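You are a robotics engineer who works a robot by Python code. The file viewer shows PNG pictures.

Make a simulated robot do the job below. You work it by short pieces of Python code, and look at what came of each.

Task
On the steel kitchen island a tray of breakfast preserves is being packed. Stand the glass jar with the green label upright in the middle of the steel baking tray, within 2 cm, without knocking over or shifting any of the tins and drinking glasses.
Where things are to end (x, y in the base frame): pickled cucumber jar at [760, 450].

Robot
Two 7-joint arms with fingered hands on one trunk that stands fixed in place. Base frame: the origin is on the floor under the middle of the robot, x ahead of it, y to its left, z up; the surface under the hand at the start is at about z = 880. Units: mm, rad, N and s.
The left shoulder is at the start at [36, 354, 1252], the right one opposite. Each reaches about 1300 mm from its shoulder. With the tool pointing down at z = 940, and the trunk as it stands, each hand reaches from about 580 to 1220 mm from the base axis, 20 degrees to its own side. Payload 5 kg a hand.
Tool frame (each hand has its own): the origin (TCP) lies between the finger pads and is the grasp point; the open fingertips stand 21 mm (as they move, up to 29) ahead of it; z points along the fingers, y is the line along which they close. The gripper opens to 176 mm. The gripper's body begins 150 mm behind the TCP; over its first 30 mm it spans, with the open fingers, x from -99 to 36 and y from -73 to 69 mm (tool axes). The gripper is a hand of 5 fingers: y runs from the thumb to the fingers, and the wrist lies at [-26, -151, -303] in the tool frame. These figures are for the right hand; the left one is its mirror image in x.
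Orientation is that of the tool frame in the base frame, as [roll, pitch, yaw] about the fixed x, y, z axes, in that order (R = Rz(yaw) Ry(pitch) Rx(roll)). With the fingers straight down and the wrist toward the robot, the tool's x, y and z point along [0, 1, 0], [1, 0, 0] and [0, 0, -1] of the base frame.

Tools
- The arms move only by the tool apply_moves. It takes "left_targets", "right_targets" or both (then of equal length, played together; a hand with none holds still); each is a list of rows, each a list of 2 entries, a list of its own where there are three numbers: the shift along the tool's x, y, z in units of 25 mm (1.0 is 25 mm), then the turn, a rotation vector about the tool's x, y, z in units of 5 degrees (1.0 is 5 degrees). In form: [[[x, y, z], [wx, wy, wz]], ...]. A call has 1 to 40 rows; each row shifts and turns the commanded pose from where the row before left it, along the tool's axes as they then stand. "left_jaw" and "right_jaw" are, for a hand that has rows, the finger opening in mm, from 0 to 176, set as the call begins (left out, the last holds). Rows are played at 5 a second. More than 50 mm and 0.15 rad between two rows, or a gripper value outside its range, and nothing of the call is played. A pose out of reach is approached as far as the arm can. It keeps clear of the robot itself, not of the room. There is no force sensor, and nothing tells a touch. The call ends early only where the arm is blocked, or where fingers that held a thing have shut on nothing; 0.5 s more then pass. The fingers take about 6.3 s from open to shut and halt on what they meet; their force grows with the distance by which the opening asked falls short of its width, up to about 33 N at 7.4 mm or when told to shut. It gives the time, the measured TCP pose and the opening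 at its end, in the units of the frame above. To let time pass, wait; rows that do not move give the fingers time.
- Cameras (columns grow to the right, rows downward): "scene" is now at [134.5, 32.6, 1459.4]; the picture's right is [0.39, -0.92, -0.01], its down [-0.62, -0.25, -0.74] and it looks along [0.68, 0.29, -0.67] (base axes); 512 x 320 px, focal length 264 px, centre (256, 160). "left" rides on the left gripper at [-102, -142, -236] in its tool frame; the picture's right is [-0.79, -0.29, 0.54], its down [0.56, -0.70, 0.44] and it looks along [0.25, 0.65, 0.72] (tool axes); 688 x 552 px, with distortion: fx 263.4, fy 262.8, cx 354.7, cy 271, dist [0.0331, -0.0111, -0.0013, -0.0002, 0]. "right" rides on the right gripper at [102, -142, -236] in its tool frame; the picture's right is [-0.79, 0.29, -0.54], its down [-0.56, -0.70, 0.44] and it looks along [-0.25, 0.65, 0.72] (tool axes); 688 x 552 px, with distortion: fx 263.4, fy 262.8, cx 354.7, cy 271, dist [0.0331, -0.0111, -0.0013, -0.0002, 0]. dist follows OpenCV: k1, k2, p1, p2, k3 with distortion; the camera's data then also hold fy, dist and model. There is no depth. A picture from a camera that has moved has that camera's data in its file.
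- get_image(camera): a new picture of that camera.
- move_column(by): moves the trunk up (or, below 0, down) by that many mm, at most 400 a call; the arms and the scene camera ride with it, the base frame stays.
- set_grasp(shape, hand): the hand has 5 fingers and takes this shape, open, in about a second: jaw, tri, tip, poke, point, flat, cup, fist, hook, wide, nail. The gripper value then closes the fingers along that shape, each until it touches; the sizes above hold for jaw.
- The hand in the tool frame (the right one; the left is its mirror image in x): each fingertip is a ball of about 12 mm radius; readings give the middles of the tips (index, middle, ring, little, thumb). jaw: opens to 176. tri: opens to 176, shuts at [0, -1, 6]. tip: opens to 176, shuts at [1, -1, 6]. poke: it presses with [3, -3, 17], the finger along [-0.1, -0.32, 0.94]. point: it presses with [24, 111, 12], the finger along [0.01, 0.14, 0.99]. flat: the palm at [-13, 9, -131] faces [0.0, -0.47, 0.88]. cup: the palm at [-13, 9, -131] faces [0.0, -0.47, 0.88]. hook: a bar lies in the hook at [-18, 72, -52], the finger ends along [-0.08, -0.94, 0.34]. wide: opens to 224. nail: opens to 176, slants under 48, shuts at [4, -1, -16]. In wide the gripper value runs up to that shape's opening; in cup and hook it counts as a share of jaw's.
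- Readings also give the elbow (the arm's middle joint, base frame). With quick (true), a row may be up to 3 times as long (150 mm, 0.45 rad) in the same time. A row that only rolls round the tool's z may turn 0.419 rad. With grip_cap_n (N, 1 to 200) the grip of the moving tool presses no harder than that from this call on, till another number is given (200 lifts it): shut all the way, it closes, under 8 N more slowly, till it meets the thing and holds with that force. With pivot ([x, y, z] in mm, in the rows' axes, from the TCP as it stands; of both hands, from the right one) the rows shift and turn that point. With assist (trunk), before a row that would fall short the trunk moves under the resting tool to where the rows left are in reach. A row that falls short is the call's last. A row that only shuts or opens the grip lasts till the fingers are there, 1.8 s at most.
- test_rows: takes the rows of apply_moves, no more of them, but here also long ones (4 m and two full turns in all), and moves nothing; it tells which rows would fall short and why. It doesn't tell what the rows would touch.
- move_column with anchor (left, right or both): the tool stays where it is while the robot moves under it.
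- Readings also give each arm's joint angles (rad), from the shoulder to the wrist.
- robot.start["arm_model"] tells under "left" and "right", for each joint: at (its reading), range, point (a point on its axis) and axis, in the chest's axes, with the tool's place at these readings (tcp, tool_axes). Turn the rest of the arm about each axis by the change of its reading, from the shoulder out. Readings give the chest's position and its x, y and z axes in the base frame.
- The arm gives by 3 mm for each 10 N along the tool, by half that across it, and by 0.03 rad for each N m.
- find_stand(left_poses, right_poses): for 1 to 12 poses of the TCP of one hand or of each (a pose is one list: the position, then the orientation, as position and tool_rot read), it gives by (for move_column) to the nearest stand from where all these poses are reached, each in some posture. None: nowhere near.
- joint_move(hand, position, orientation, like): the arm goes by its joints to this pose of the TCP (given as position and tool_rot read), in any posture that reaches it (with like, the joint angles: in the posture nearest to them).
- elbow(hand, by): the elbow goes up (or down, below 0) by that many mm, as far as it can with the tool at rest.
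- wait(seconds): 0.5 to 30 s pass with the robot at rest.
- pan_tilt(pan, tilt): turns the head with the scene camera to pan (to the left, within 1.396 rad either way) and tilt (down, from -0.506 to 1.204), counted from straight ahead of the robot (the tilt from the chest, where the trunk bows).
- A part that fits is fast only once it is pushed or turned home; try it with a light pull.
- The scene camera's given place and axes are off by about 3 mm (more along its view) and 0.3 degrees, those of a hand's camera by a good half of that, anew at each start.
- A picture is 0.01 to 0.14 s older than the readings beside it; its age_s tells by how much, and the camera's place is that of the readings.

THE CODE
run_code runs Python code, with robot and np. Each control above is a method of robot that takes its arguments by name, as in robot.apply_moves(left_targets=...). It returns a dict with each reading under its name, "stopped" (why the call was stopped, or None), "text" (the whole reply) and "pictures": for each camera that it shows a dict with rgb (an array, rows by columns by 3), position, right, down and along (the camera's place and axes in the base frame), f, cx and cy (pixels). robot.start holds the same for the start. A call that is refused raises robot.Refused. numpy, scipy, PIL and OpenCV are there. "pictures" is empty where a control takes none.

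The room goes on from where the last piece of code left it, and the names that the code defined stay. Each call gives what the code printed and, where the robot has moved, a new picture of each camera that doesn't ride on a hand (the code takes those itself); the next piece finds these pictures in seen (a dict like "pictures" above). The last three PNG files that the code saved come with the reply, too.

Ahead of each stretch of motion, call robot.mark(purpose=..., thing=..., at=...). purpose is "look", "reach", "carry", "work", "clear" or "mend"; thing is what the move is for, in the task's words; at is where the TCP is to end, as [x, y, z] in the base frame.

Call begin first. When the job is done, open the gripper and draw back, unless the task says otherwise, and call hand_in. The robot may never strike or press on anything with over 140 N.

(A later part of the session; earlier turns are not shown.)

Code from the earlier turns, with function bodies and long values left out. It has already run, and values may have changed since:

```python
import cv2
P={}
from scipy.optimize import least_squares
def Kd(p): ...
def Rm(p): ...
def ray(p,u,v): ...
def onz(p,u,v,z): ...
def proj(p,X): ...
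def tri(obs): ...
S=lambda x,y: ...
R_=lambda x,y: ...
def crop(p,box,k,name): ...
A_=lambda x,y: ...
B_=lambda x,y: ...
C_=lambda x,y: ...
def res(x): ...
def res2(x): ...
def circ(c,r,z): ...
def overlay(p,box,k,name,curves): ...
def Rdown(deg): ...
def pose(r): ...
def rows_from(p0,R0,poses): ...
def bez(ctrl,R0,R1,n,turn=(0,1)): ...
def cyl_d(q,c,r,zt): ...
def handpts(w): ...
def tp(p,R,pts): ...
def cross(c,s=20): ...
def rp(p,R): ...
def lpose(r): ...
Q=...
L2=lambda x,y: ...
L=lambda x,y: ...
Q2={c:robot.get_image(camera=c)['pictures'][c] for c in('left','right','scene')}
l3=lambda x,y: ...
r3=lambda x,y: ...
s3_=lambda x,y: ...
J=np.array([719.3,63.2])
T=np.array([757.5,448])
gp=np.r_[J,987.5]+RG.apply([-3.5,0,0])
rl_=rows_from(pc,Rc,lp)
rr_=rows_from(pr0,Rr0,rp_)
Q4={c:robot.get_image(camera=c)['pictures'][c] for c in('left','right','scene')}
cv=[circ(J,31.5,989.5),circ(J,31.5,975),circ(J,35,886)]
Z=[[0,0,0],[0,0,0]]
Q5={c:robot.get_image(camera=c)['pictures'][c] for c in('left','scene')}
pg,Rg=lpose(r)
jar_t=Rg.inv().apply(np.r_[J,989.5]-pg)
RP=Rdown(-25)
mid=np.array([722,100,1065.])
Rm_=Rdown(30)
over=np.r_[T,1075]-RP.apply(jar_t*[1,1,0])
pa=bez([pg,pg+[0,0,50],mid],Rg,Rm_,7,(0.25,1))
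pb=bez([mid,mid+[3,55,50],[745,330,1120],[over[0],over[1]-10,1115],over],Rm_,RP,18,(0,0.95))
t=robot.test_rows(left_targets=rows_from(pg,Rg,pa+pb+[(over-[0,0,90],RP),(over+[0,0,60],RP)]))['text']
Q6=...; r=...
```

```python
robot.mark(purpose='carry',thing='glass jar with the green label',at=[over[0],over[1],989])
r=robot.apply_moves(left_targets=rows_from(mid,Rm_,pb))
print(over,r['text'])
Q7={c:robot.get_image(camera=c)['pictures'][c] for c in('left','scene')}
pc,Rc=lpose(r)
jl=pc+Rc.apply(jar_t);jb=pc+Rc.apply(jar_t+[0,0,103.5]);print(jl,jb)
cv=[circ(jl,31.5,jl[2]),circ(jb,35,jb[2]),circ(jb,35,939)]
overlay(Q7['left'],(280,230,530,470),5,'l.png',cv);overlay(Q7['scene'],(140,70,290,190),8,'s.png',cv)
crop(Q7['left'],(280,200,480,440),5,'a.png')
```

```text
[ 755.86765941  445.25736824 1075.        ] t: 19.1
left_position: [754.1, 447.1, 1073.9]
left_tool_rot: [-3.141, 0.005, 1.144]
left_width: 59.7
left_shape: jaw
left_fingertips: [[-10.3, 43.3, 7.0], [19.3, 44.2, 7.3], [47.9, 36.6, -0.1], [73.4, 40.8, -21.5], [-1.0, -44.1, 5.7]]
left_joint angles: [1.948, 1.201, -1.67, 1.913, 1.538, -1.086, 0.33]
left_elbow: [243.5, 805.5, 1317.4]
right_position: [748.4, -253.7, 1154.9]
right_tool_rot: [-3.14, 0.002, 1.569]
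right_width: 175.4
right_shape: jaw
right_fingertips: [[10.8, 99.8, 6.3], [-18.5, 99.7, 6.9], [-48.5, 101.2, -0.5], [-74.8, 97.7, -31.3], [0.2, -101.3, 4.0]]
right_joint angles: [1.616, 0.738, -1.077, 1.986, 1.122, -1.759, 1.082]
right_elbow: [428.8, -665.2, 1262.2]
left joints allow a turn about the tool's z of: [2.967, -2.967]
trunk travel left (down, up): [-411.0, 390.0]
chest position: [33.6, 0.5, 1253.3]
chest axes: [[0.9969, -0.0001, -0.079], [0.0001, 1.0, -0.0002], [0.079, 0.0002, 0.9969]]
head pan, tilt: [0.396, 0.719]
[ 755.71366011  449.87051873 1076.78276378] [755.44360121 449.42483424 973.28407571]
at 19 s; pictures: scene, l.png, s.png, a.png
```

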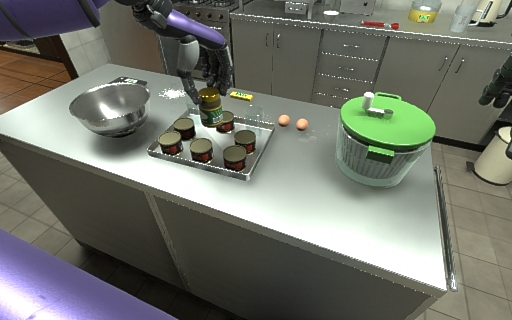

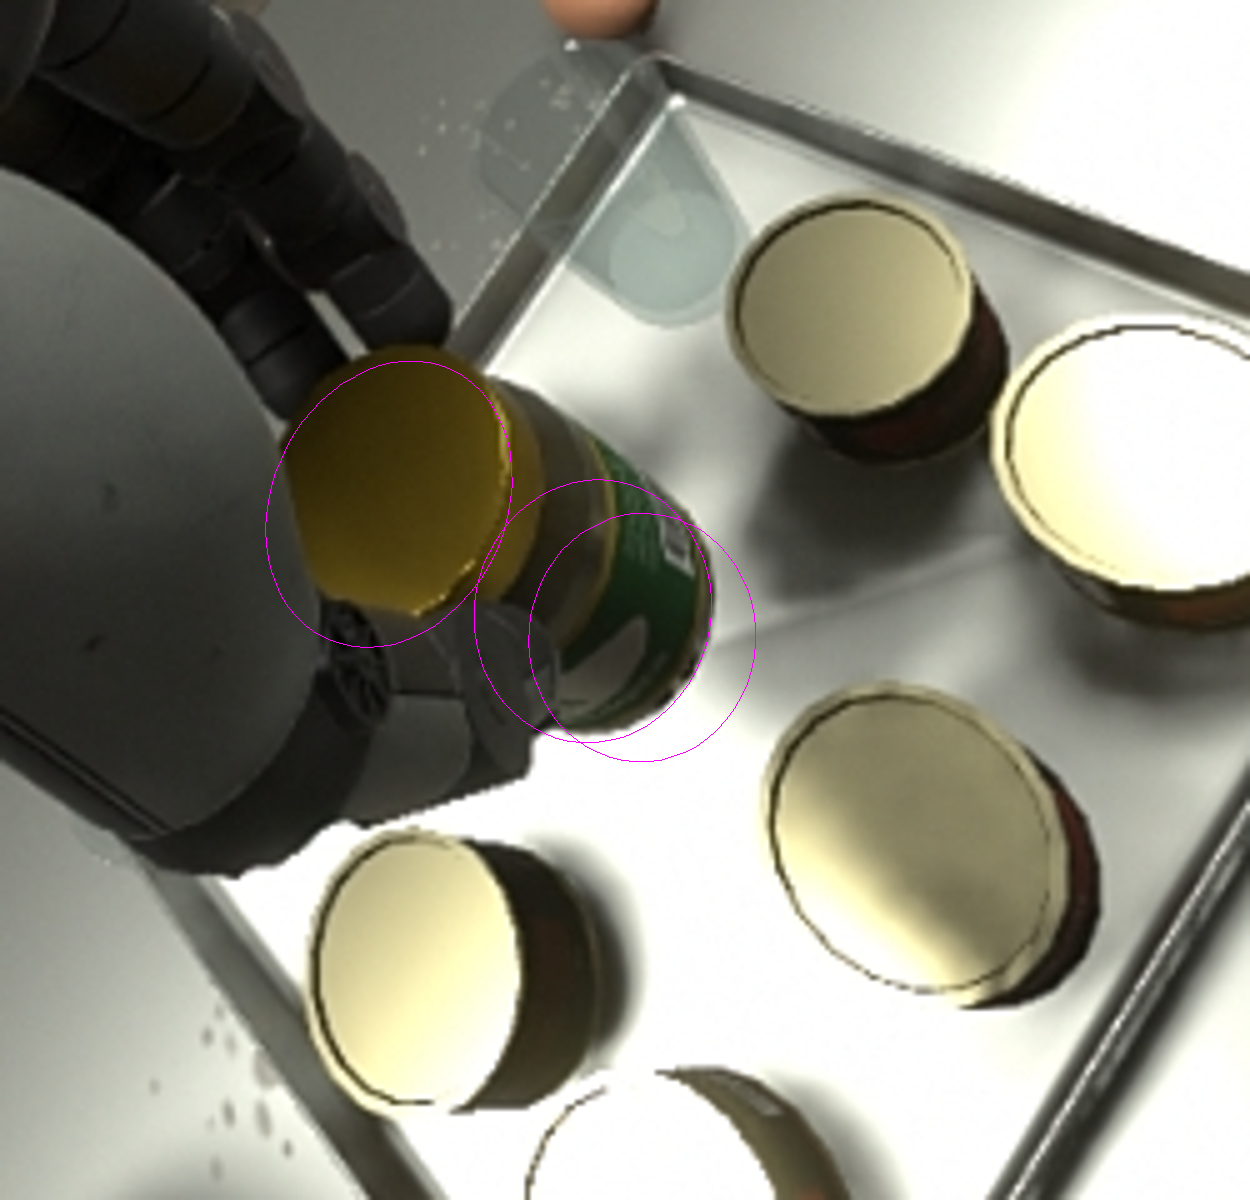

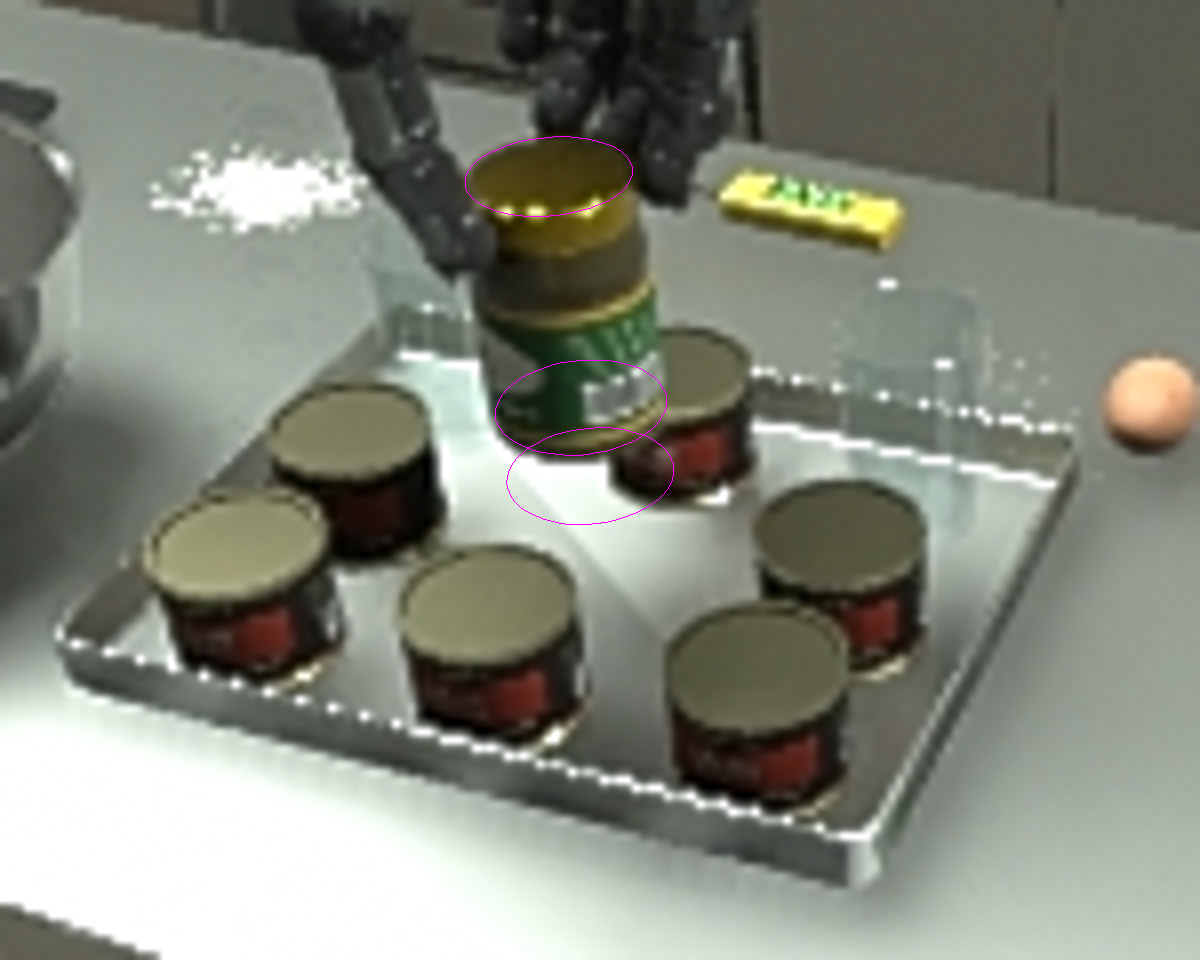

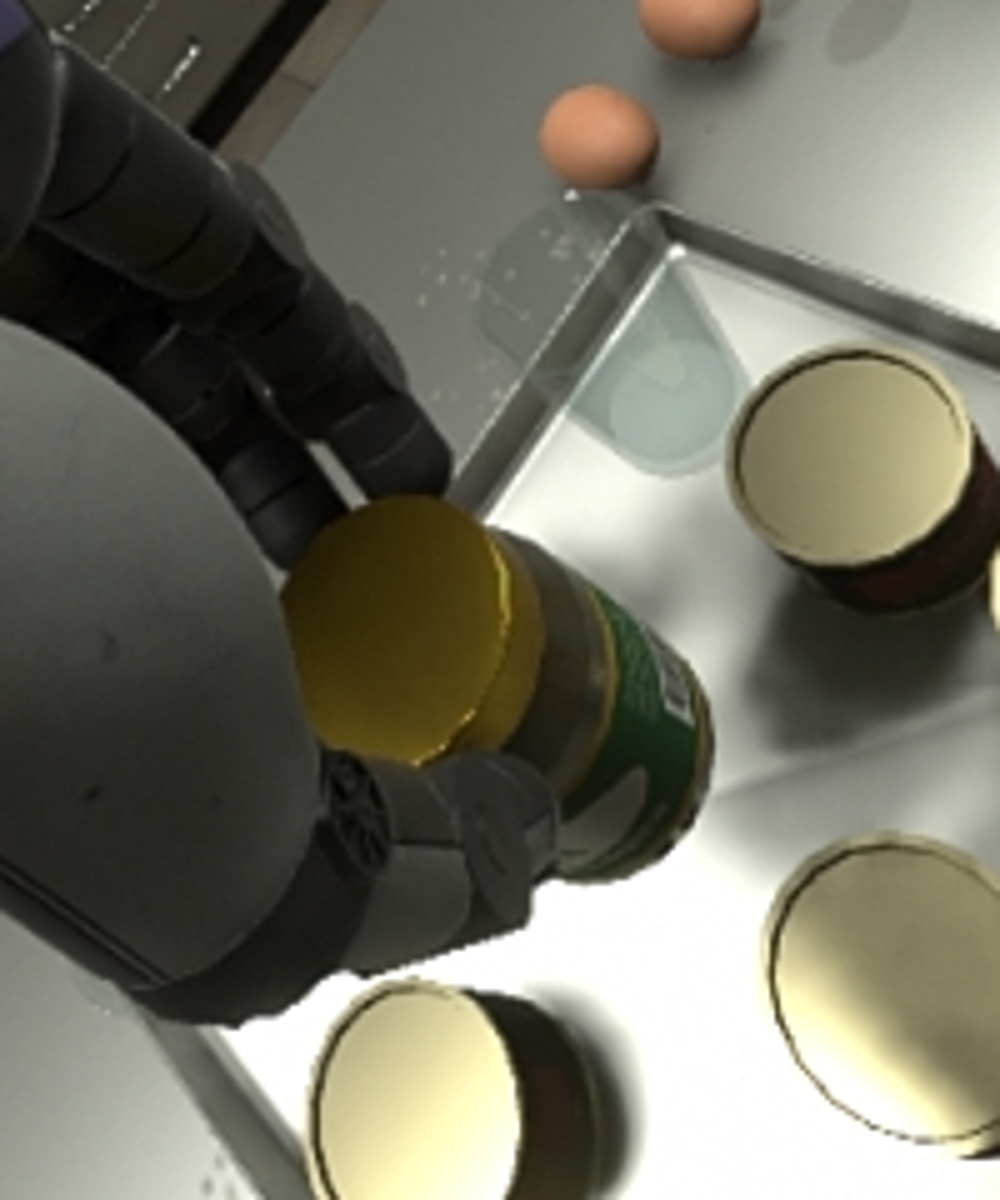

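```python
def fixL(p): 
    q=dict(p);q['cy']=p['cy']-1.8;return q
l7=lambda x,y:(fixL(Q7['left']),280+x/5-.5,230+y/5-.5)
l0=lambda x,y:(fixL(P['left']),400+x/5-.5,140+y/5-.5)
lq=lambda Qx,x,y:(fixL(Qx['left']),280+x/5-.5,200+y/5-.5)
s7=lambda x,y:(Q7['scene'],140+x/8,70+y/8)
def fit(pp,z,c0):
    s=least_squares(lambda x:[np.linalg.norm(onz(p,u,v,z)[:2]-x[:2])-x[2] for p,u,v in pp],[*c0,35]);return s.x.round(1)
print('near',fit([l7(*q) for q in[(890,682),(975,705),(1040,770),(1070,860),(1050,960),(790,725),(762,800)]],939,(667,443)))
print('right',fit([l7(*q) for q in[(860,193),(940,222),(975,300),(940,378),(850,416),(765,385),(727,310),(770,222)]],939,(760,334)))
print('left',fit([l7(*q) for q in[(410,828),(490,865),(523,965),(490,1075),(330,1060),(308,970),(345,855)]],939,(747,562)))
print('near0',fit([l0(*q) for q in[(735,545),(835,578),(875,650),(830,718),(735,745),(640,720),(594,645),(635,575)]],939,(667,443)))
print('far0',fit([l0(*q) for q in[(400,287),(460,305),(480,350),(445,408),(365,435),(305,415),(287,375),(325,312)]],939,(842,453)))
print('table spot',tri([lq(Q2,480,645),lq(Q4,452,405),lq(Q6,616,510),(Q2['right'],60+644/5-.5,180+488/5-.5)]))
print('floor corner',tri([l0(700,116),l7(678,98),(P['right'],268/2-.5,385/2-.5)]))
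print('tin tops',tri([l7(851,304),l0(843,275),(fixL(Q['left']),612/2-.5,914/2-.5)]))
# tin bottoms
for n,c,pp in [('left',fit([l7(*q) for q in[(410,828),(490,865),(523,965),(490,1075),(330,1060),(308,970),(345,855)]],939,(747,562)),[l7(603,975),l7(585,900),l7(585,1050)]),('right',fit([l7(*q) for q in[(860,193),(940,222),(975,300),(940,378),(850,416),(765,385),(727,310),(770,222)]],939,(760,334)),[l7(900,465),l7(970,437),l7(1008,370)])]:
    print(n,least_squares(lambda x:[np.linalg.norm(onz(p,u,v,x[0])[:2]-c[:2])-c[2] for p,u,v in pp],[886]).x)
```

```text
near [668.7 445.6  36.1]
right [763.  335.7  35.9]
left [750.4 564.2  35.5]
near0 [668.7 445.3  35.8]
far0 [842.7 454.6  36.5]
table spot (array([819.5, 138.8, 883. ]), [array([ 0.1, -0.2]), array([0. , 0.9]), array([-0.1, -0.1]), array([ 0.3, -0.6])])
floor corner (array([892. , 287.6, 893.2]), [array([-0.6, -0.5]), array([-0.7, -0.4]), array([-1. ,  1.7])])
tin tops (array([760.3, 335. , 938.8]), [array([ 0.6, -0.4]), array([-0.4,  0.3]), array([-0.3, -0. ])])
left [886.63893276]
right [890.19789489]
at 19 s; pictures: none, as the robot has not moved
```

```python
end=pc+[1.2,0,-85.5]
fr=[.04,.14,.29,.46,.62,.75,.85,.915,.955,.98,1.0]
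robot.mark(purpose='carry',thing='glass jar with the green label',at=end.tolist())
r=robot.apply_moves(left_targets=rows_from(pc,Rc,[(pc+(end-pc)*f,Rc) for f in fr]))
print(end,r['text'])
Q8={c:robot.get_image(camera=c)['pictures'][c] for c in('left','scene')}
crop(Q8['left'],(280,200,480,440),5,'a.png');crop(Q8['scene'],(140,70,290,190),8,'s.png');crop(Q8['left'],(230,150,600,500),3,'l.png')
```

```text
[755.3 447.1 988.4] t: 21.4
left_position: [754.8, 445.3, 991.0]
left_tool_rot: [3.142, 0.004, 1.136]
left_width: 59.7
left_shape: jaw
left_fingertips: [[-10.3, 43.3, 7.0], [19.3, 44.2, 7.3], [47.9, 36.6, -0.1], [73.4, 40.8, -21.5], [-1.0, -44.1, 5.7]]
left_joint angles: [1.869, 1.213, -1.749, 1.937, 1.449, -0.953, 0.347]
left_elbow: [241.6, 808.2, 1297.1]
right_position: [748.0, -253.8, 1155.1]
right_tool_rot: [-3.14, 0.002, 1.569]
right_width: 175.4
right_shape: jaw
right_fingertips: [[10.8, 99.8, 6.3], [-18.5, 99.7, 6.9], [-48.5, 101.2, -0.5], [-74.8, 97.7, -31.3], [0.2, -101.3, 4.0]]
right_joint angles: [1.616, 0.738, -1.077, 1.986, 1.122, -1.758, 1.082]
right_elbow: [430.2, -666.9, 1261.9]
left joints allow a turn about the tool's z of: [3.142, -2.793]
trunk travel left (down, up): [-411.0, 390.0]
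chest position: [33.3, 0.4, 1253.7]
chest axes: [[0.9969, -0.0001, -0.0785], [0.0001, 1.0, -0.0001], [0.0785, 0.0001, 0.9969]]
head pan, tilt: [0.396, 0.719]
at 21 s; pictures: scene, a.png, s.png, l.png
```

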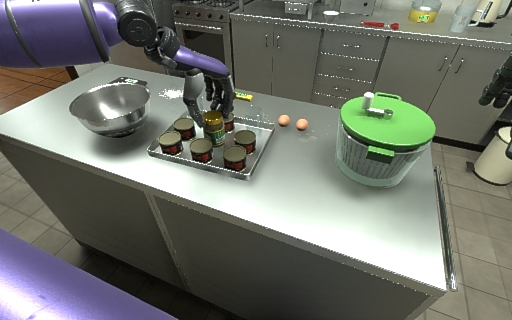

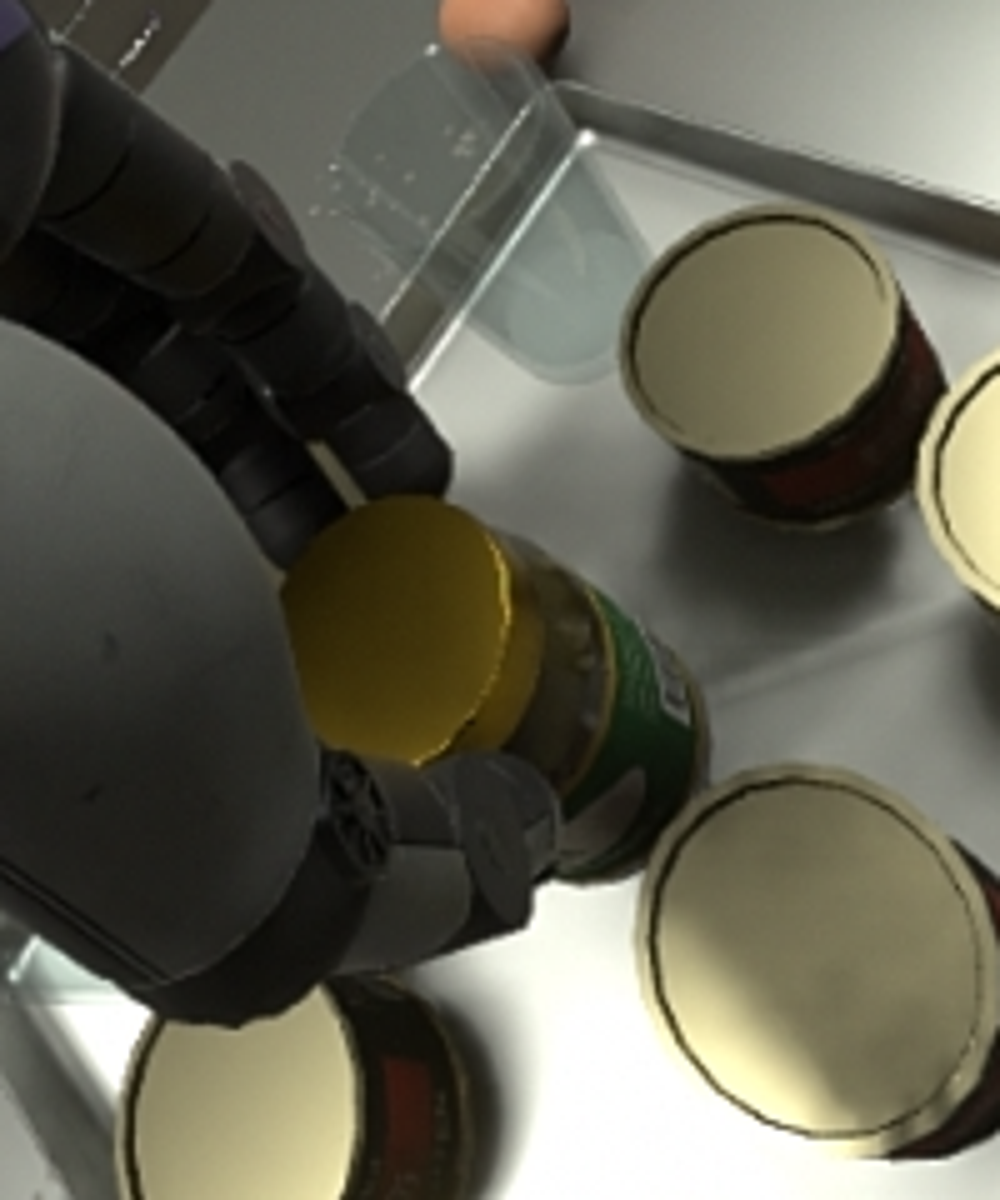

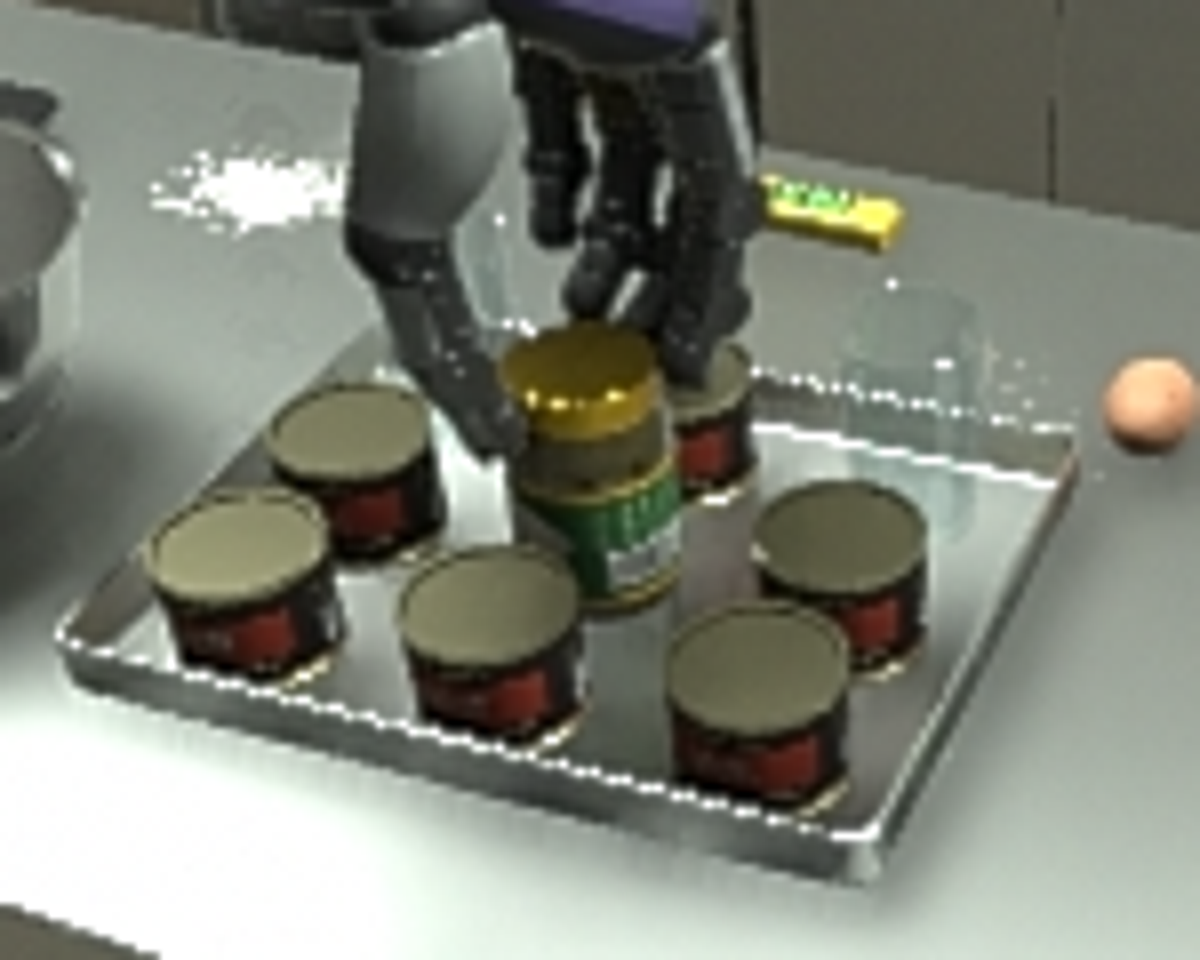

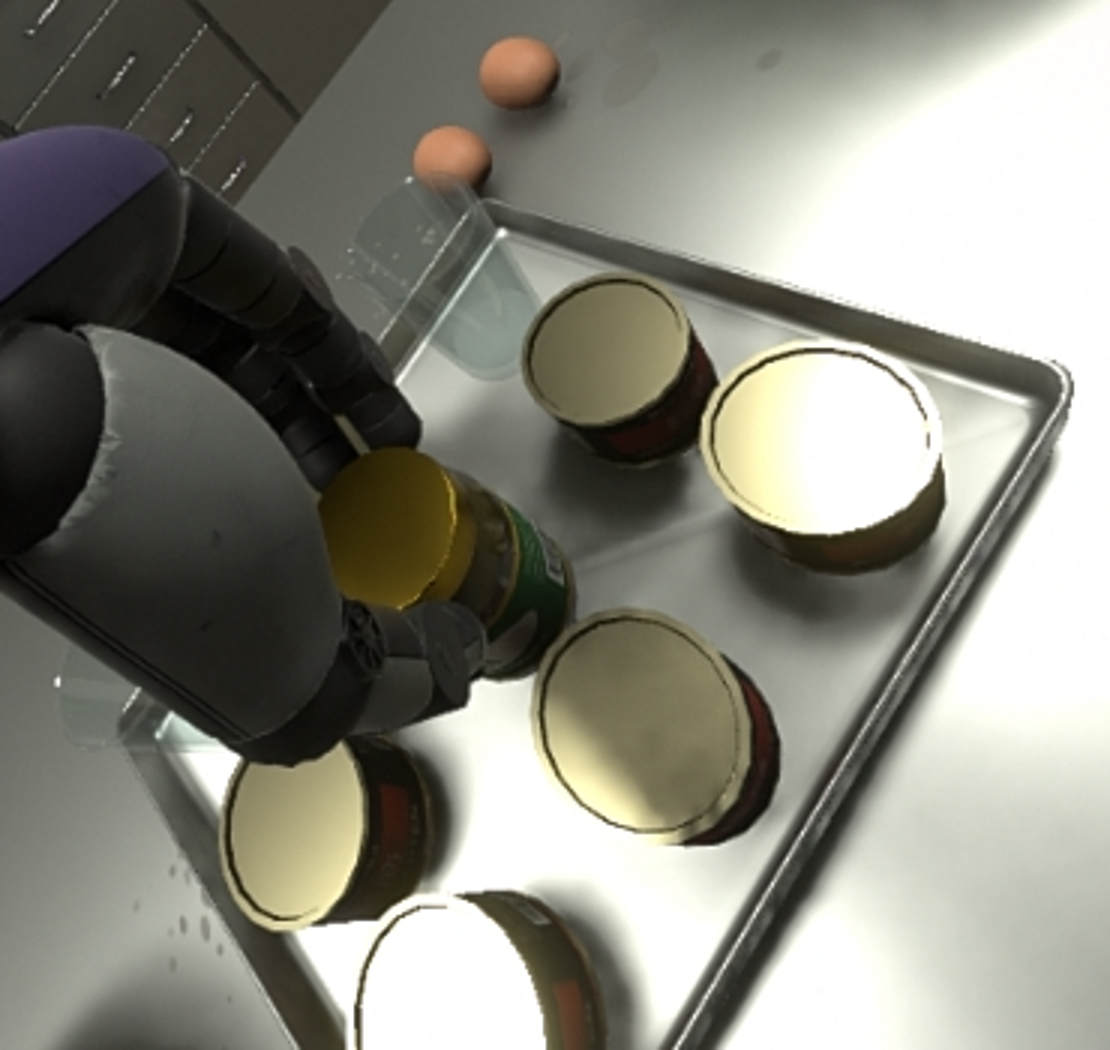

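```python
robot.mark(purpose='carry',thing='glass jar with the green label',at=[755.3,446,988])
r=robot.apply_moves(left_targets=[[[0,0,1.5/25],[0,0,0]]]*2)
print({k:r[k] for k in('stopped','left_position','left_tool_rot','left_width','left_fingertips')})
Q9={c:robot.get_image(camera=c)['pictures'][c] for c in('left',)}
crop(Q9['left'],(280,200,480,440),5,'a.png')
def shift(a,b,box):
    g=lambda p:cv2.GaussianBlur(cv2.cvtColor(p['rgb'],cv2.COLOR_RGB2GRAY).astype(np.float32),(0,0),.8)[box[1]:box[3],box[0]:box[2]]
    W=np.eye(2,3,dtype=np.float32)
    return cv2.findTransformECC(g(a),g(b),W,cv2.MOTION_TRANSLATION)[1][:,2].round(2)
print('jar',shift(Q8['left'],Q9['left'],(392,325,420,352)),'tin',shift(Q8['left'],Q9['left'],(400,236,470,310)))
```

```text
{'stopped': None, 'left_position': [755.0, 445.6, 990.5], 'left_tool_rot': [3.138, 0.004, 1.135], 'left_width': 60.1, 'left_fingertips': [[-10.3, 43.3, 7.0], [19.3, 44.2, 7.3], [47.9, 36.6, -0.1], [73.4, 40.8, -21.5], [-1.0, -44.1, 5.7]]}
jar [ 0.1  -0.11] tin [ 0.24 -0.2 ]
at 22 s; pictures: scene, a.png
```

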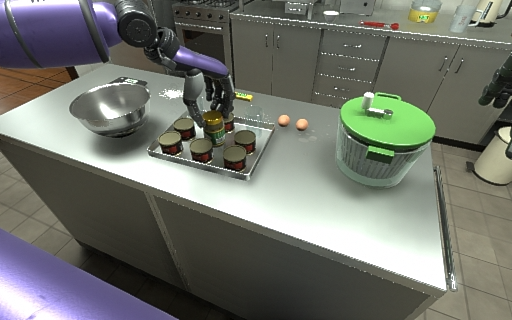

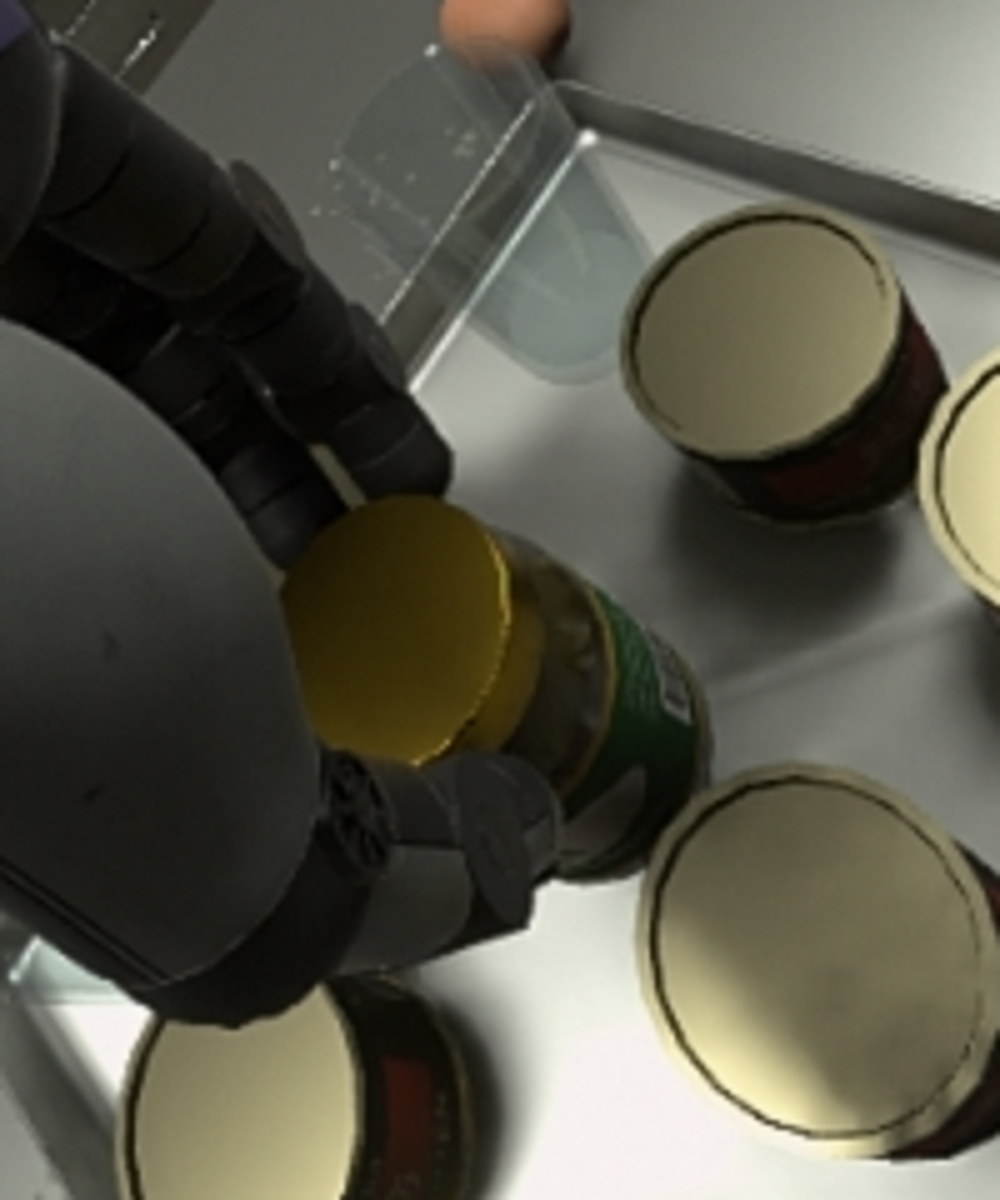

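```python
pc,Rc=lpose(r)
up=pc+[-25,20,165]
robot.mark(purpose='clear',thing='glass jar with the green label',at=up.tolist())
r=robot.apply_moves(left_targets=[Z],left_jaw=90)
print({k:r[k] for k in('stopped','left_position','left_width')})
if r['left_width']>82:
    r=robot.apply_moves(left_targets=rows_from(pc,Rc,bez([pc,pc+[0,0,70],pc+[0,0,130],up],Rc,Rc,10)))
    print({k:r[k] for k in('stopped','left_position','left_width')})
QF={c:robot.get_image(camera=c)['pictures'][c] for c in('left','scene')}
crop(QF['left'],(260,220,600,520),4,'l.png');crop(QF['scene'],(130,70,350,200),6,'s.png')
```

```text
{'stopped': None, 'left_position': [754.8, 446.6, 986.1], 'left_width': 89.5}
{'stopped': None, 'left_position': [732.6, 466.3, 1151.7], 'left_width': 89.6}
at 26 s; pictures: scene, l.png, s.png
```

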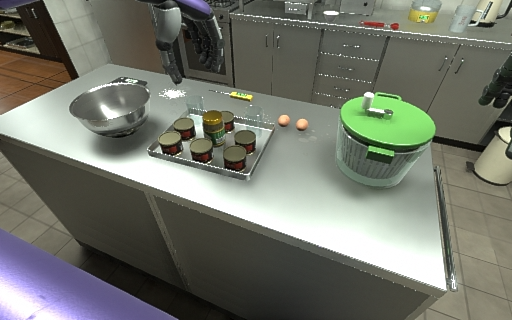

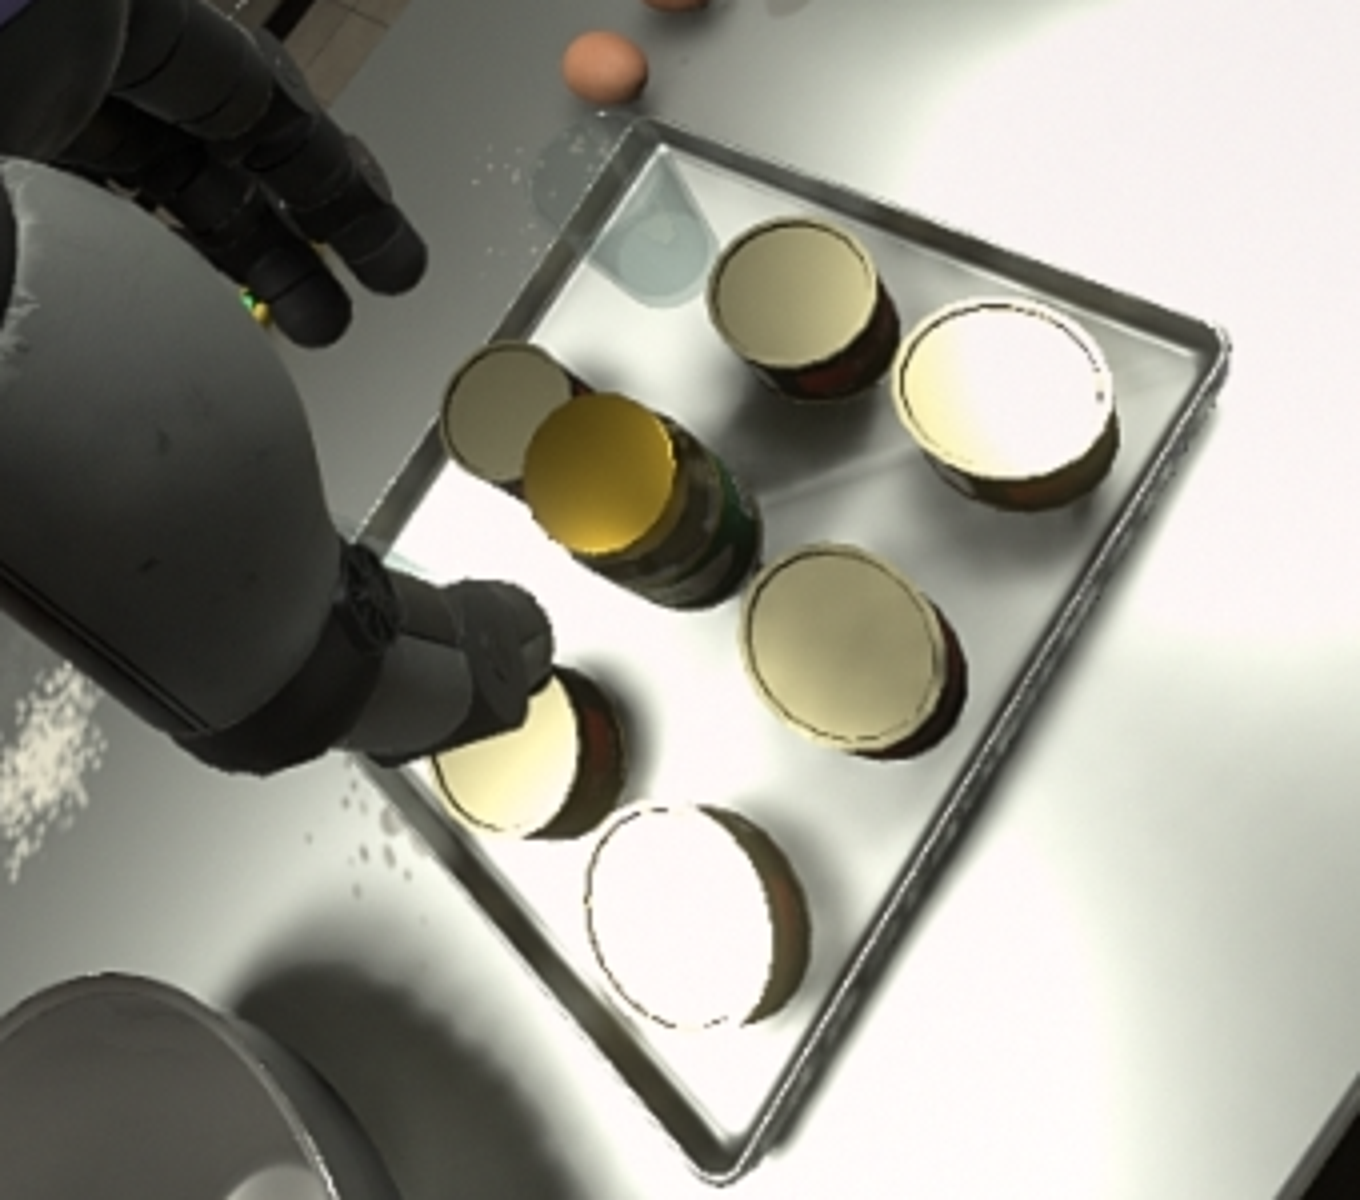

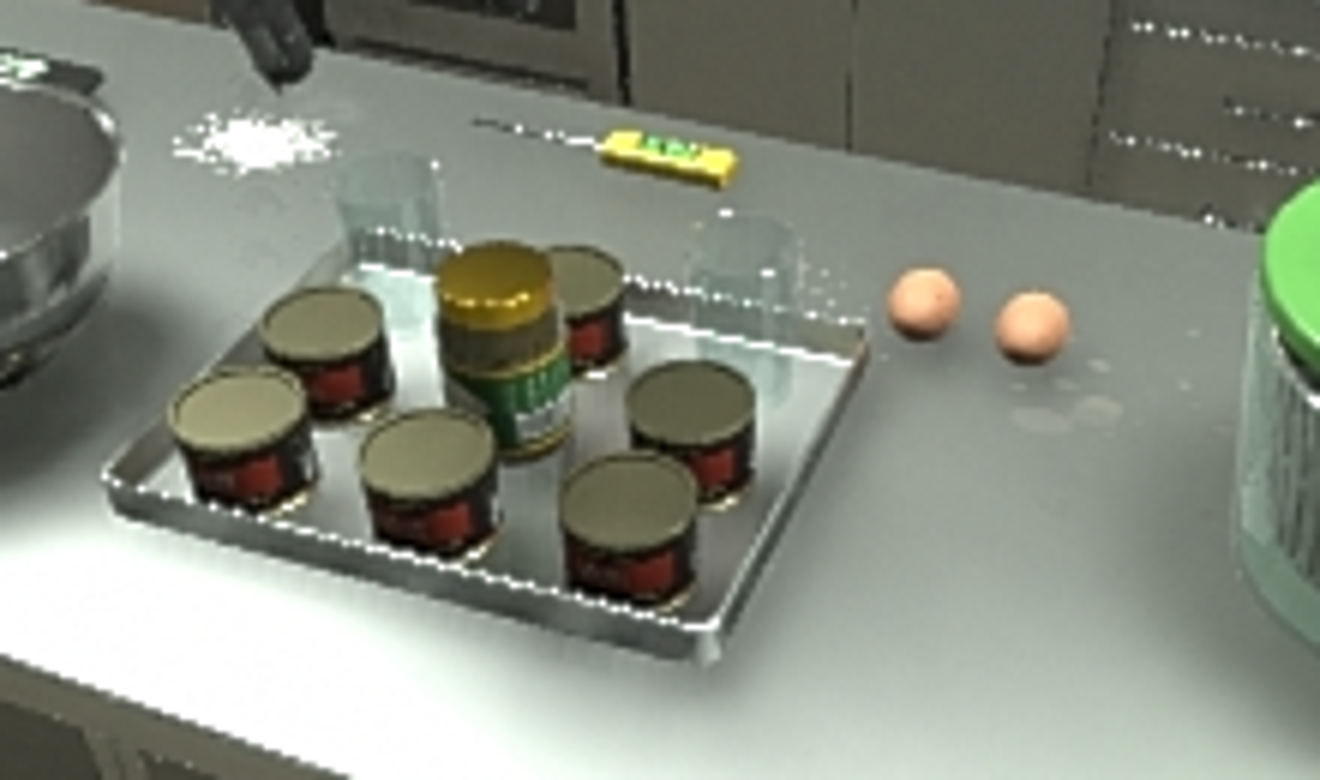

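```python
lf=lambda x,y:(fixL(QF['left']),260+x/4-.5,220+y/4-.5)
sf=lambda x,y:(QF['scene'],130+x/6,70+y/6)
X,e=tri([lf(599,473),sf(495,274)]);print(X,e,np.linalg.norm(X[:2]-[760,450]))
for n,b in dict(left=(172,116,196,130),nl=(156,130,184,156),near=(188,140,214,164),nr=(222,144,248,172),right=(232,128,258,146),far=(224,110,236,126),glassL=(184,93,204,108),glassR=(243,103,265,120),spinner=(335,100,435,185),bowl=(70,95,150,138)).items():
    try: print(n,shift(P['scene'],QF['scene'],b))
    except Exception as ex: print(n,'no fit')
```

```text
[758.3 449.  991.9] [array([0.1, 0.3]), array([ 0.1, -0.1])] 1.9723082923316413
left [0.15 0.5 ]
nl [0.48 0.18]
near [-0.19 -0.  ]
nr [ 0.06 -0.17]
right [-0.44  0.88]
far [-0.05 -0.18]
glassL no fit
glassR no fit
spinner [-0.31  0.22]
bowl [0.35 0.08]
at 26 s; pictures: none, as the robot has not moved
```

Request:
hand_in()

```text
Handed in.
```

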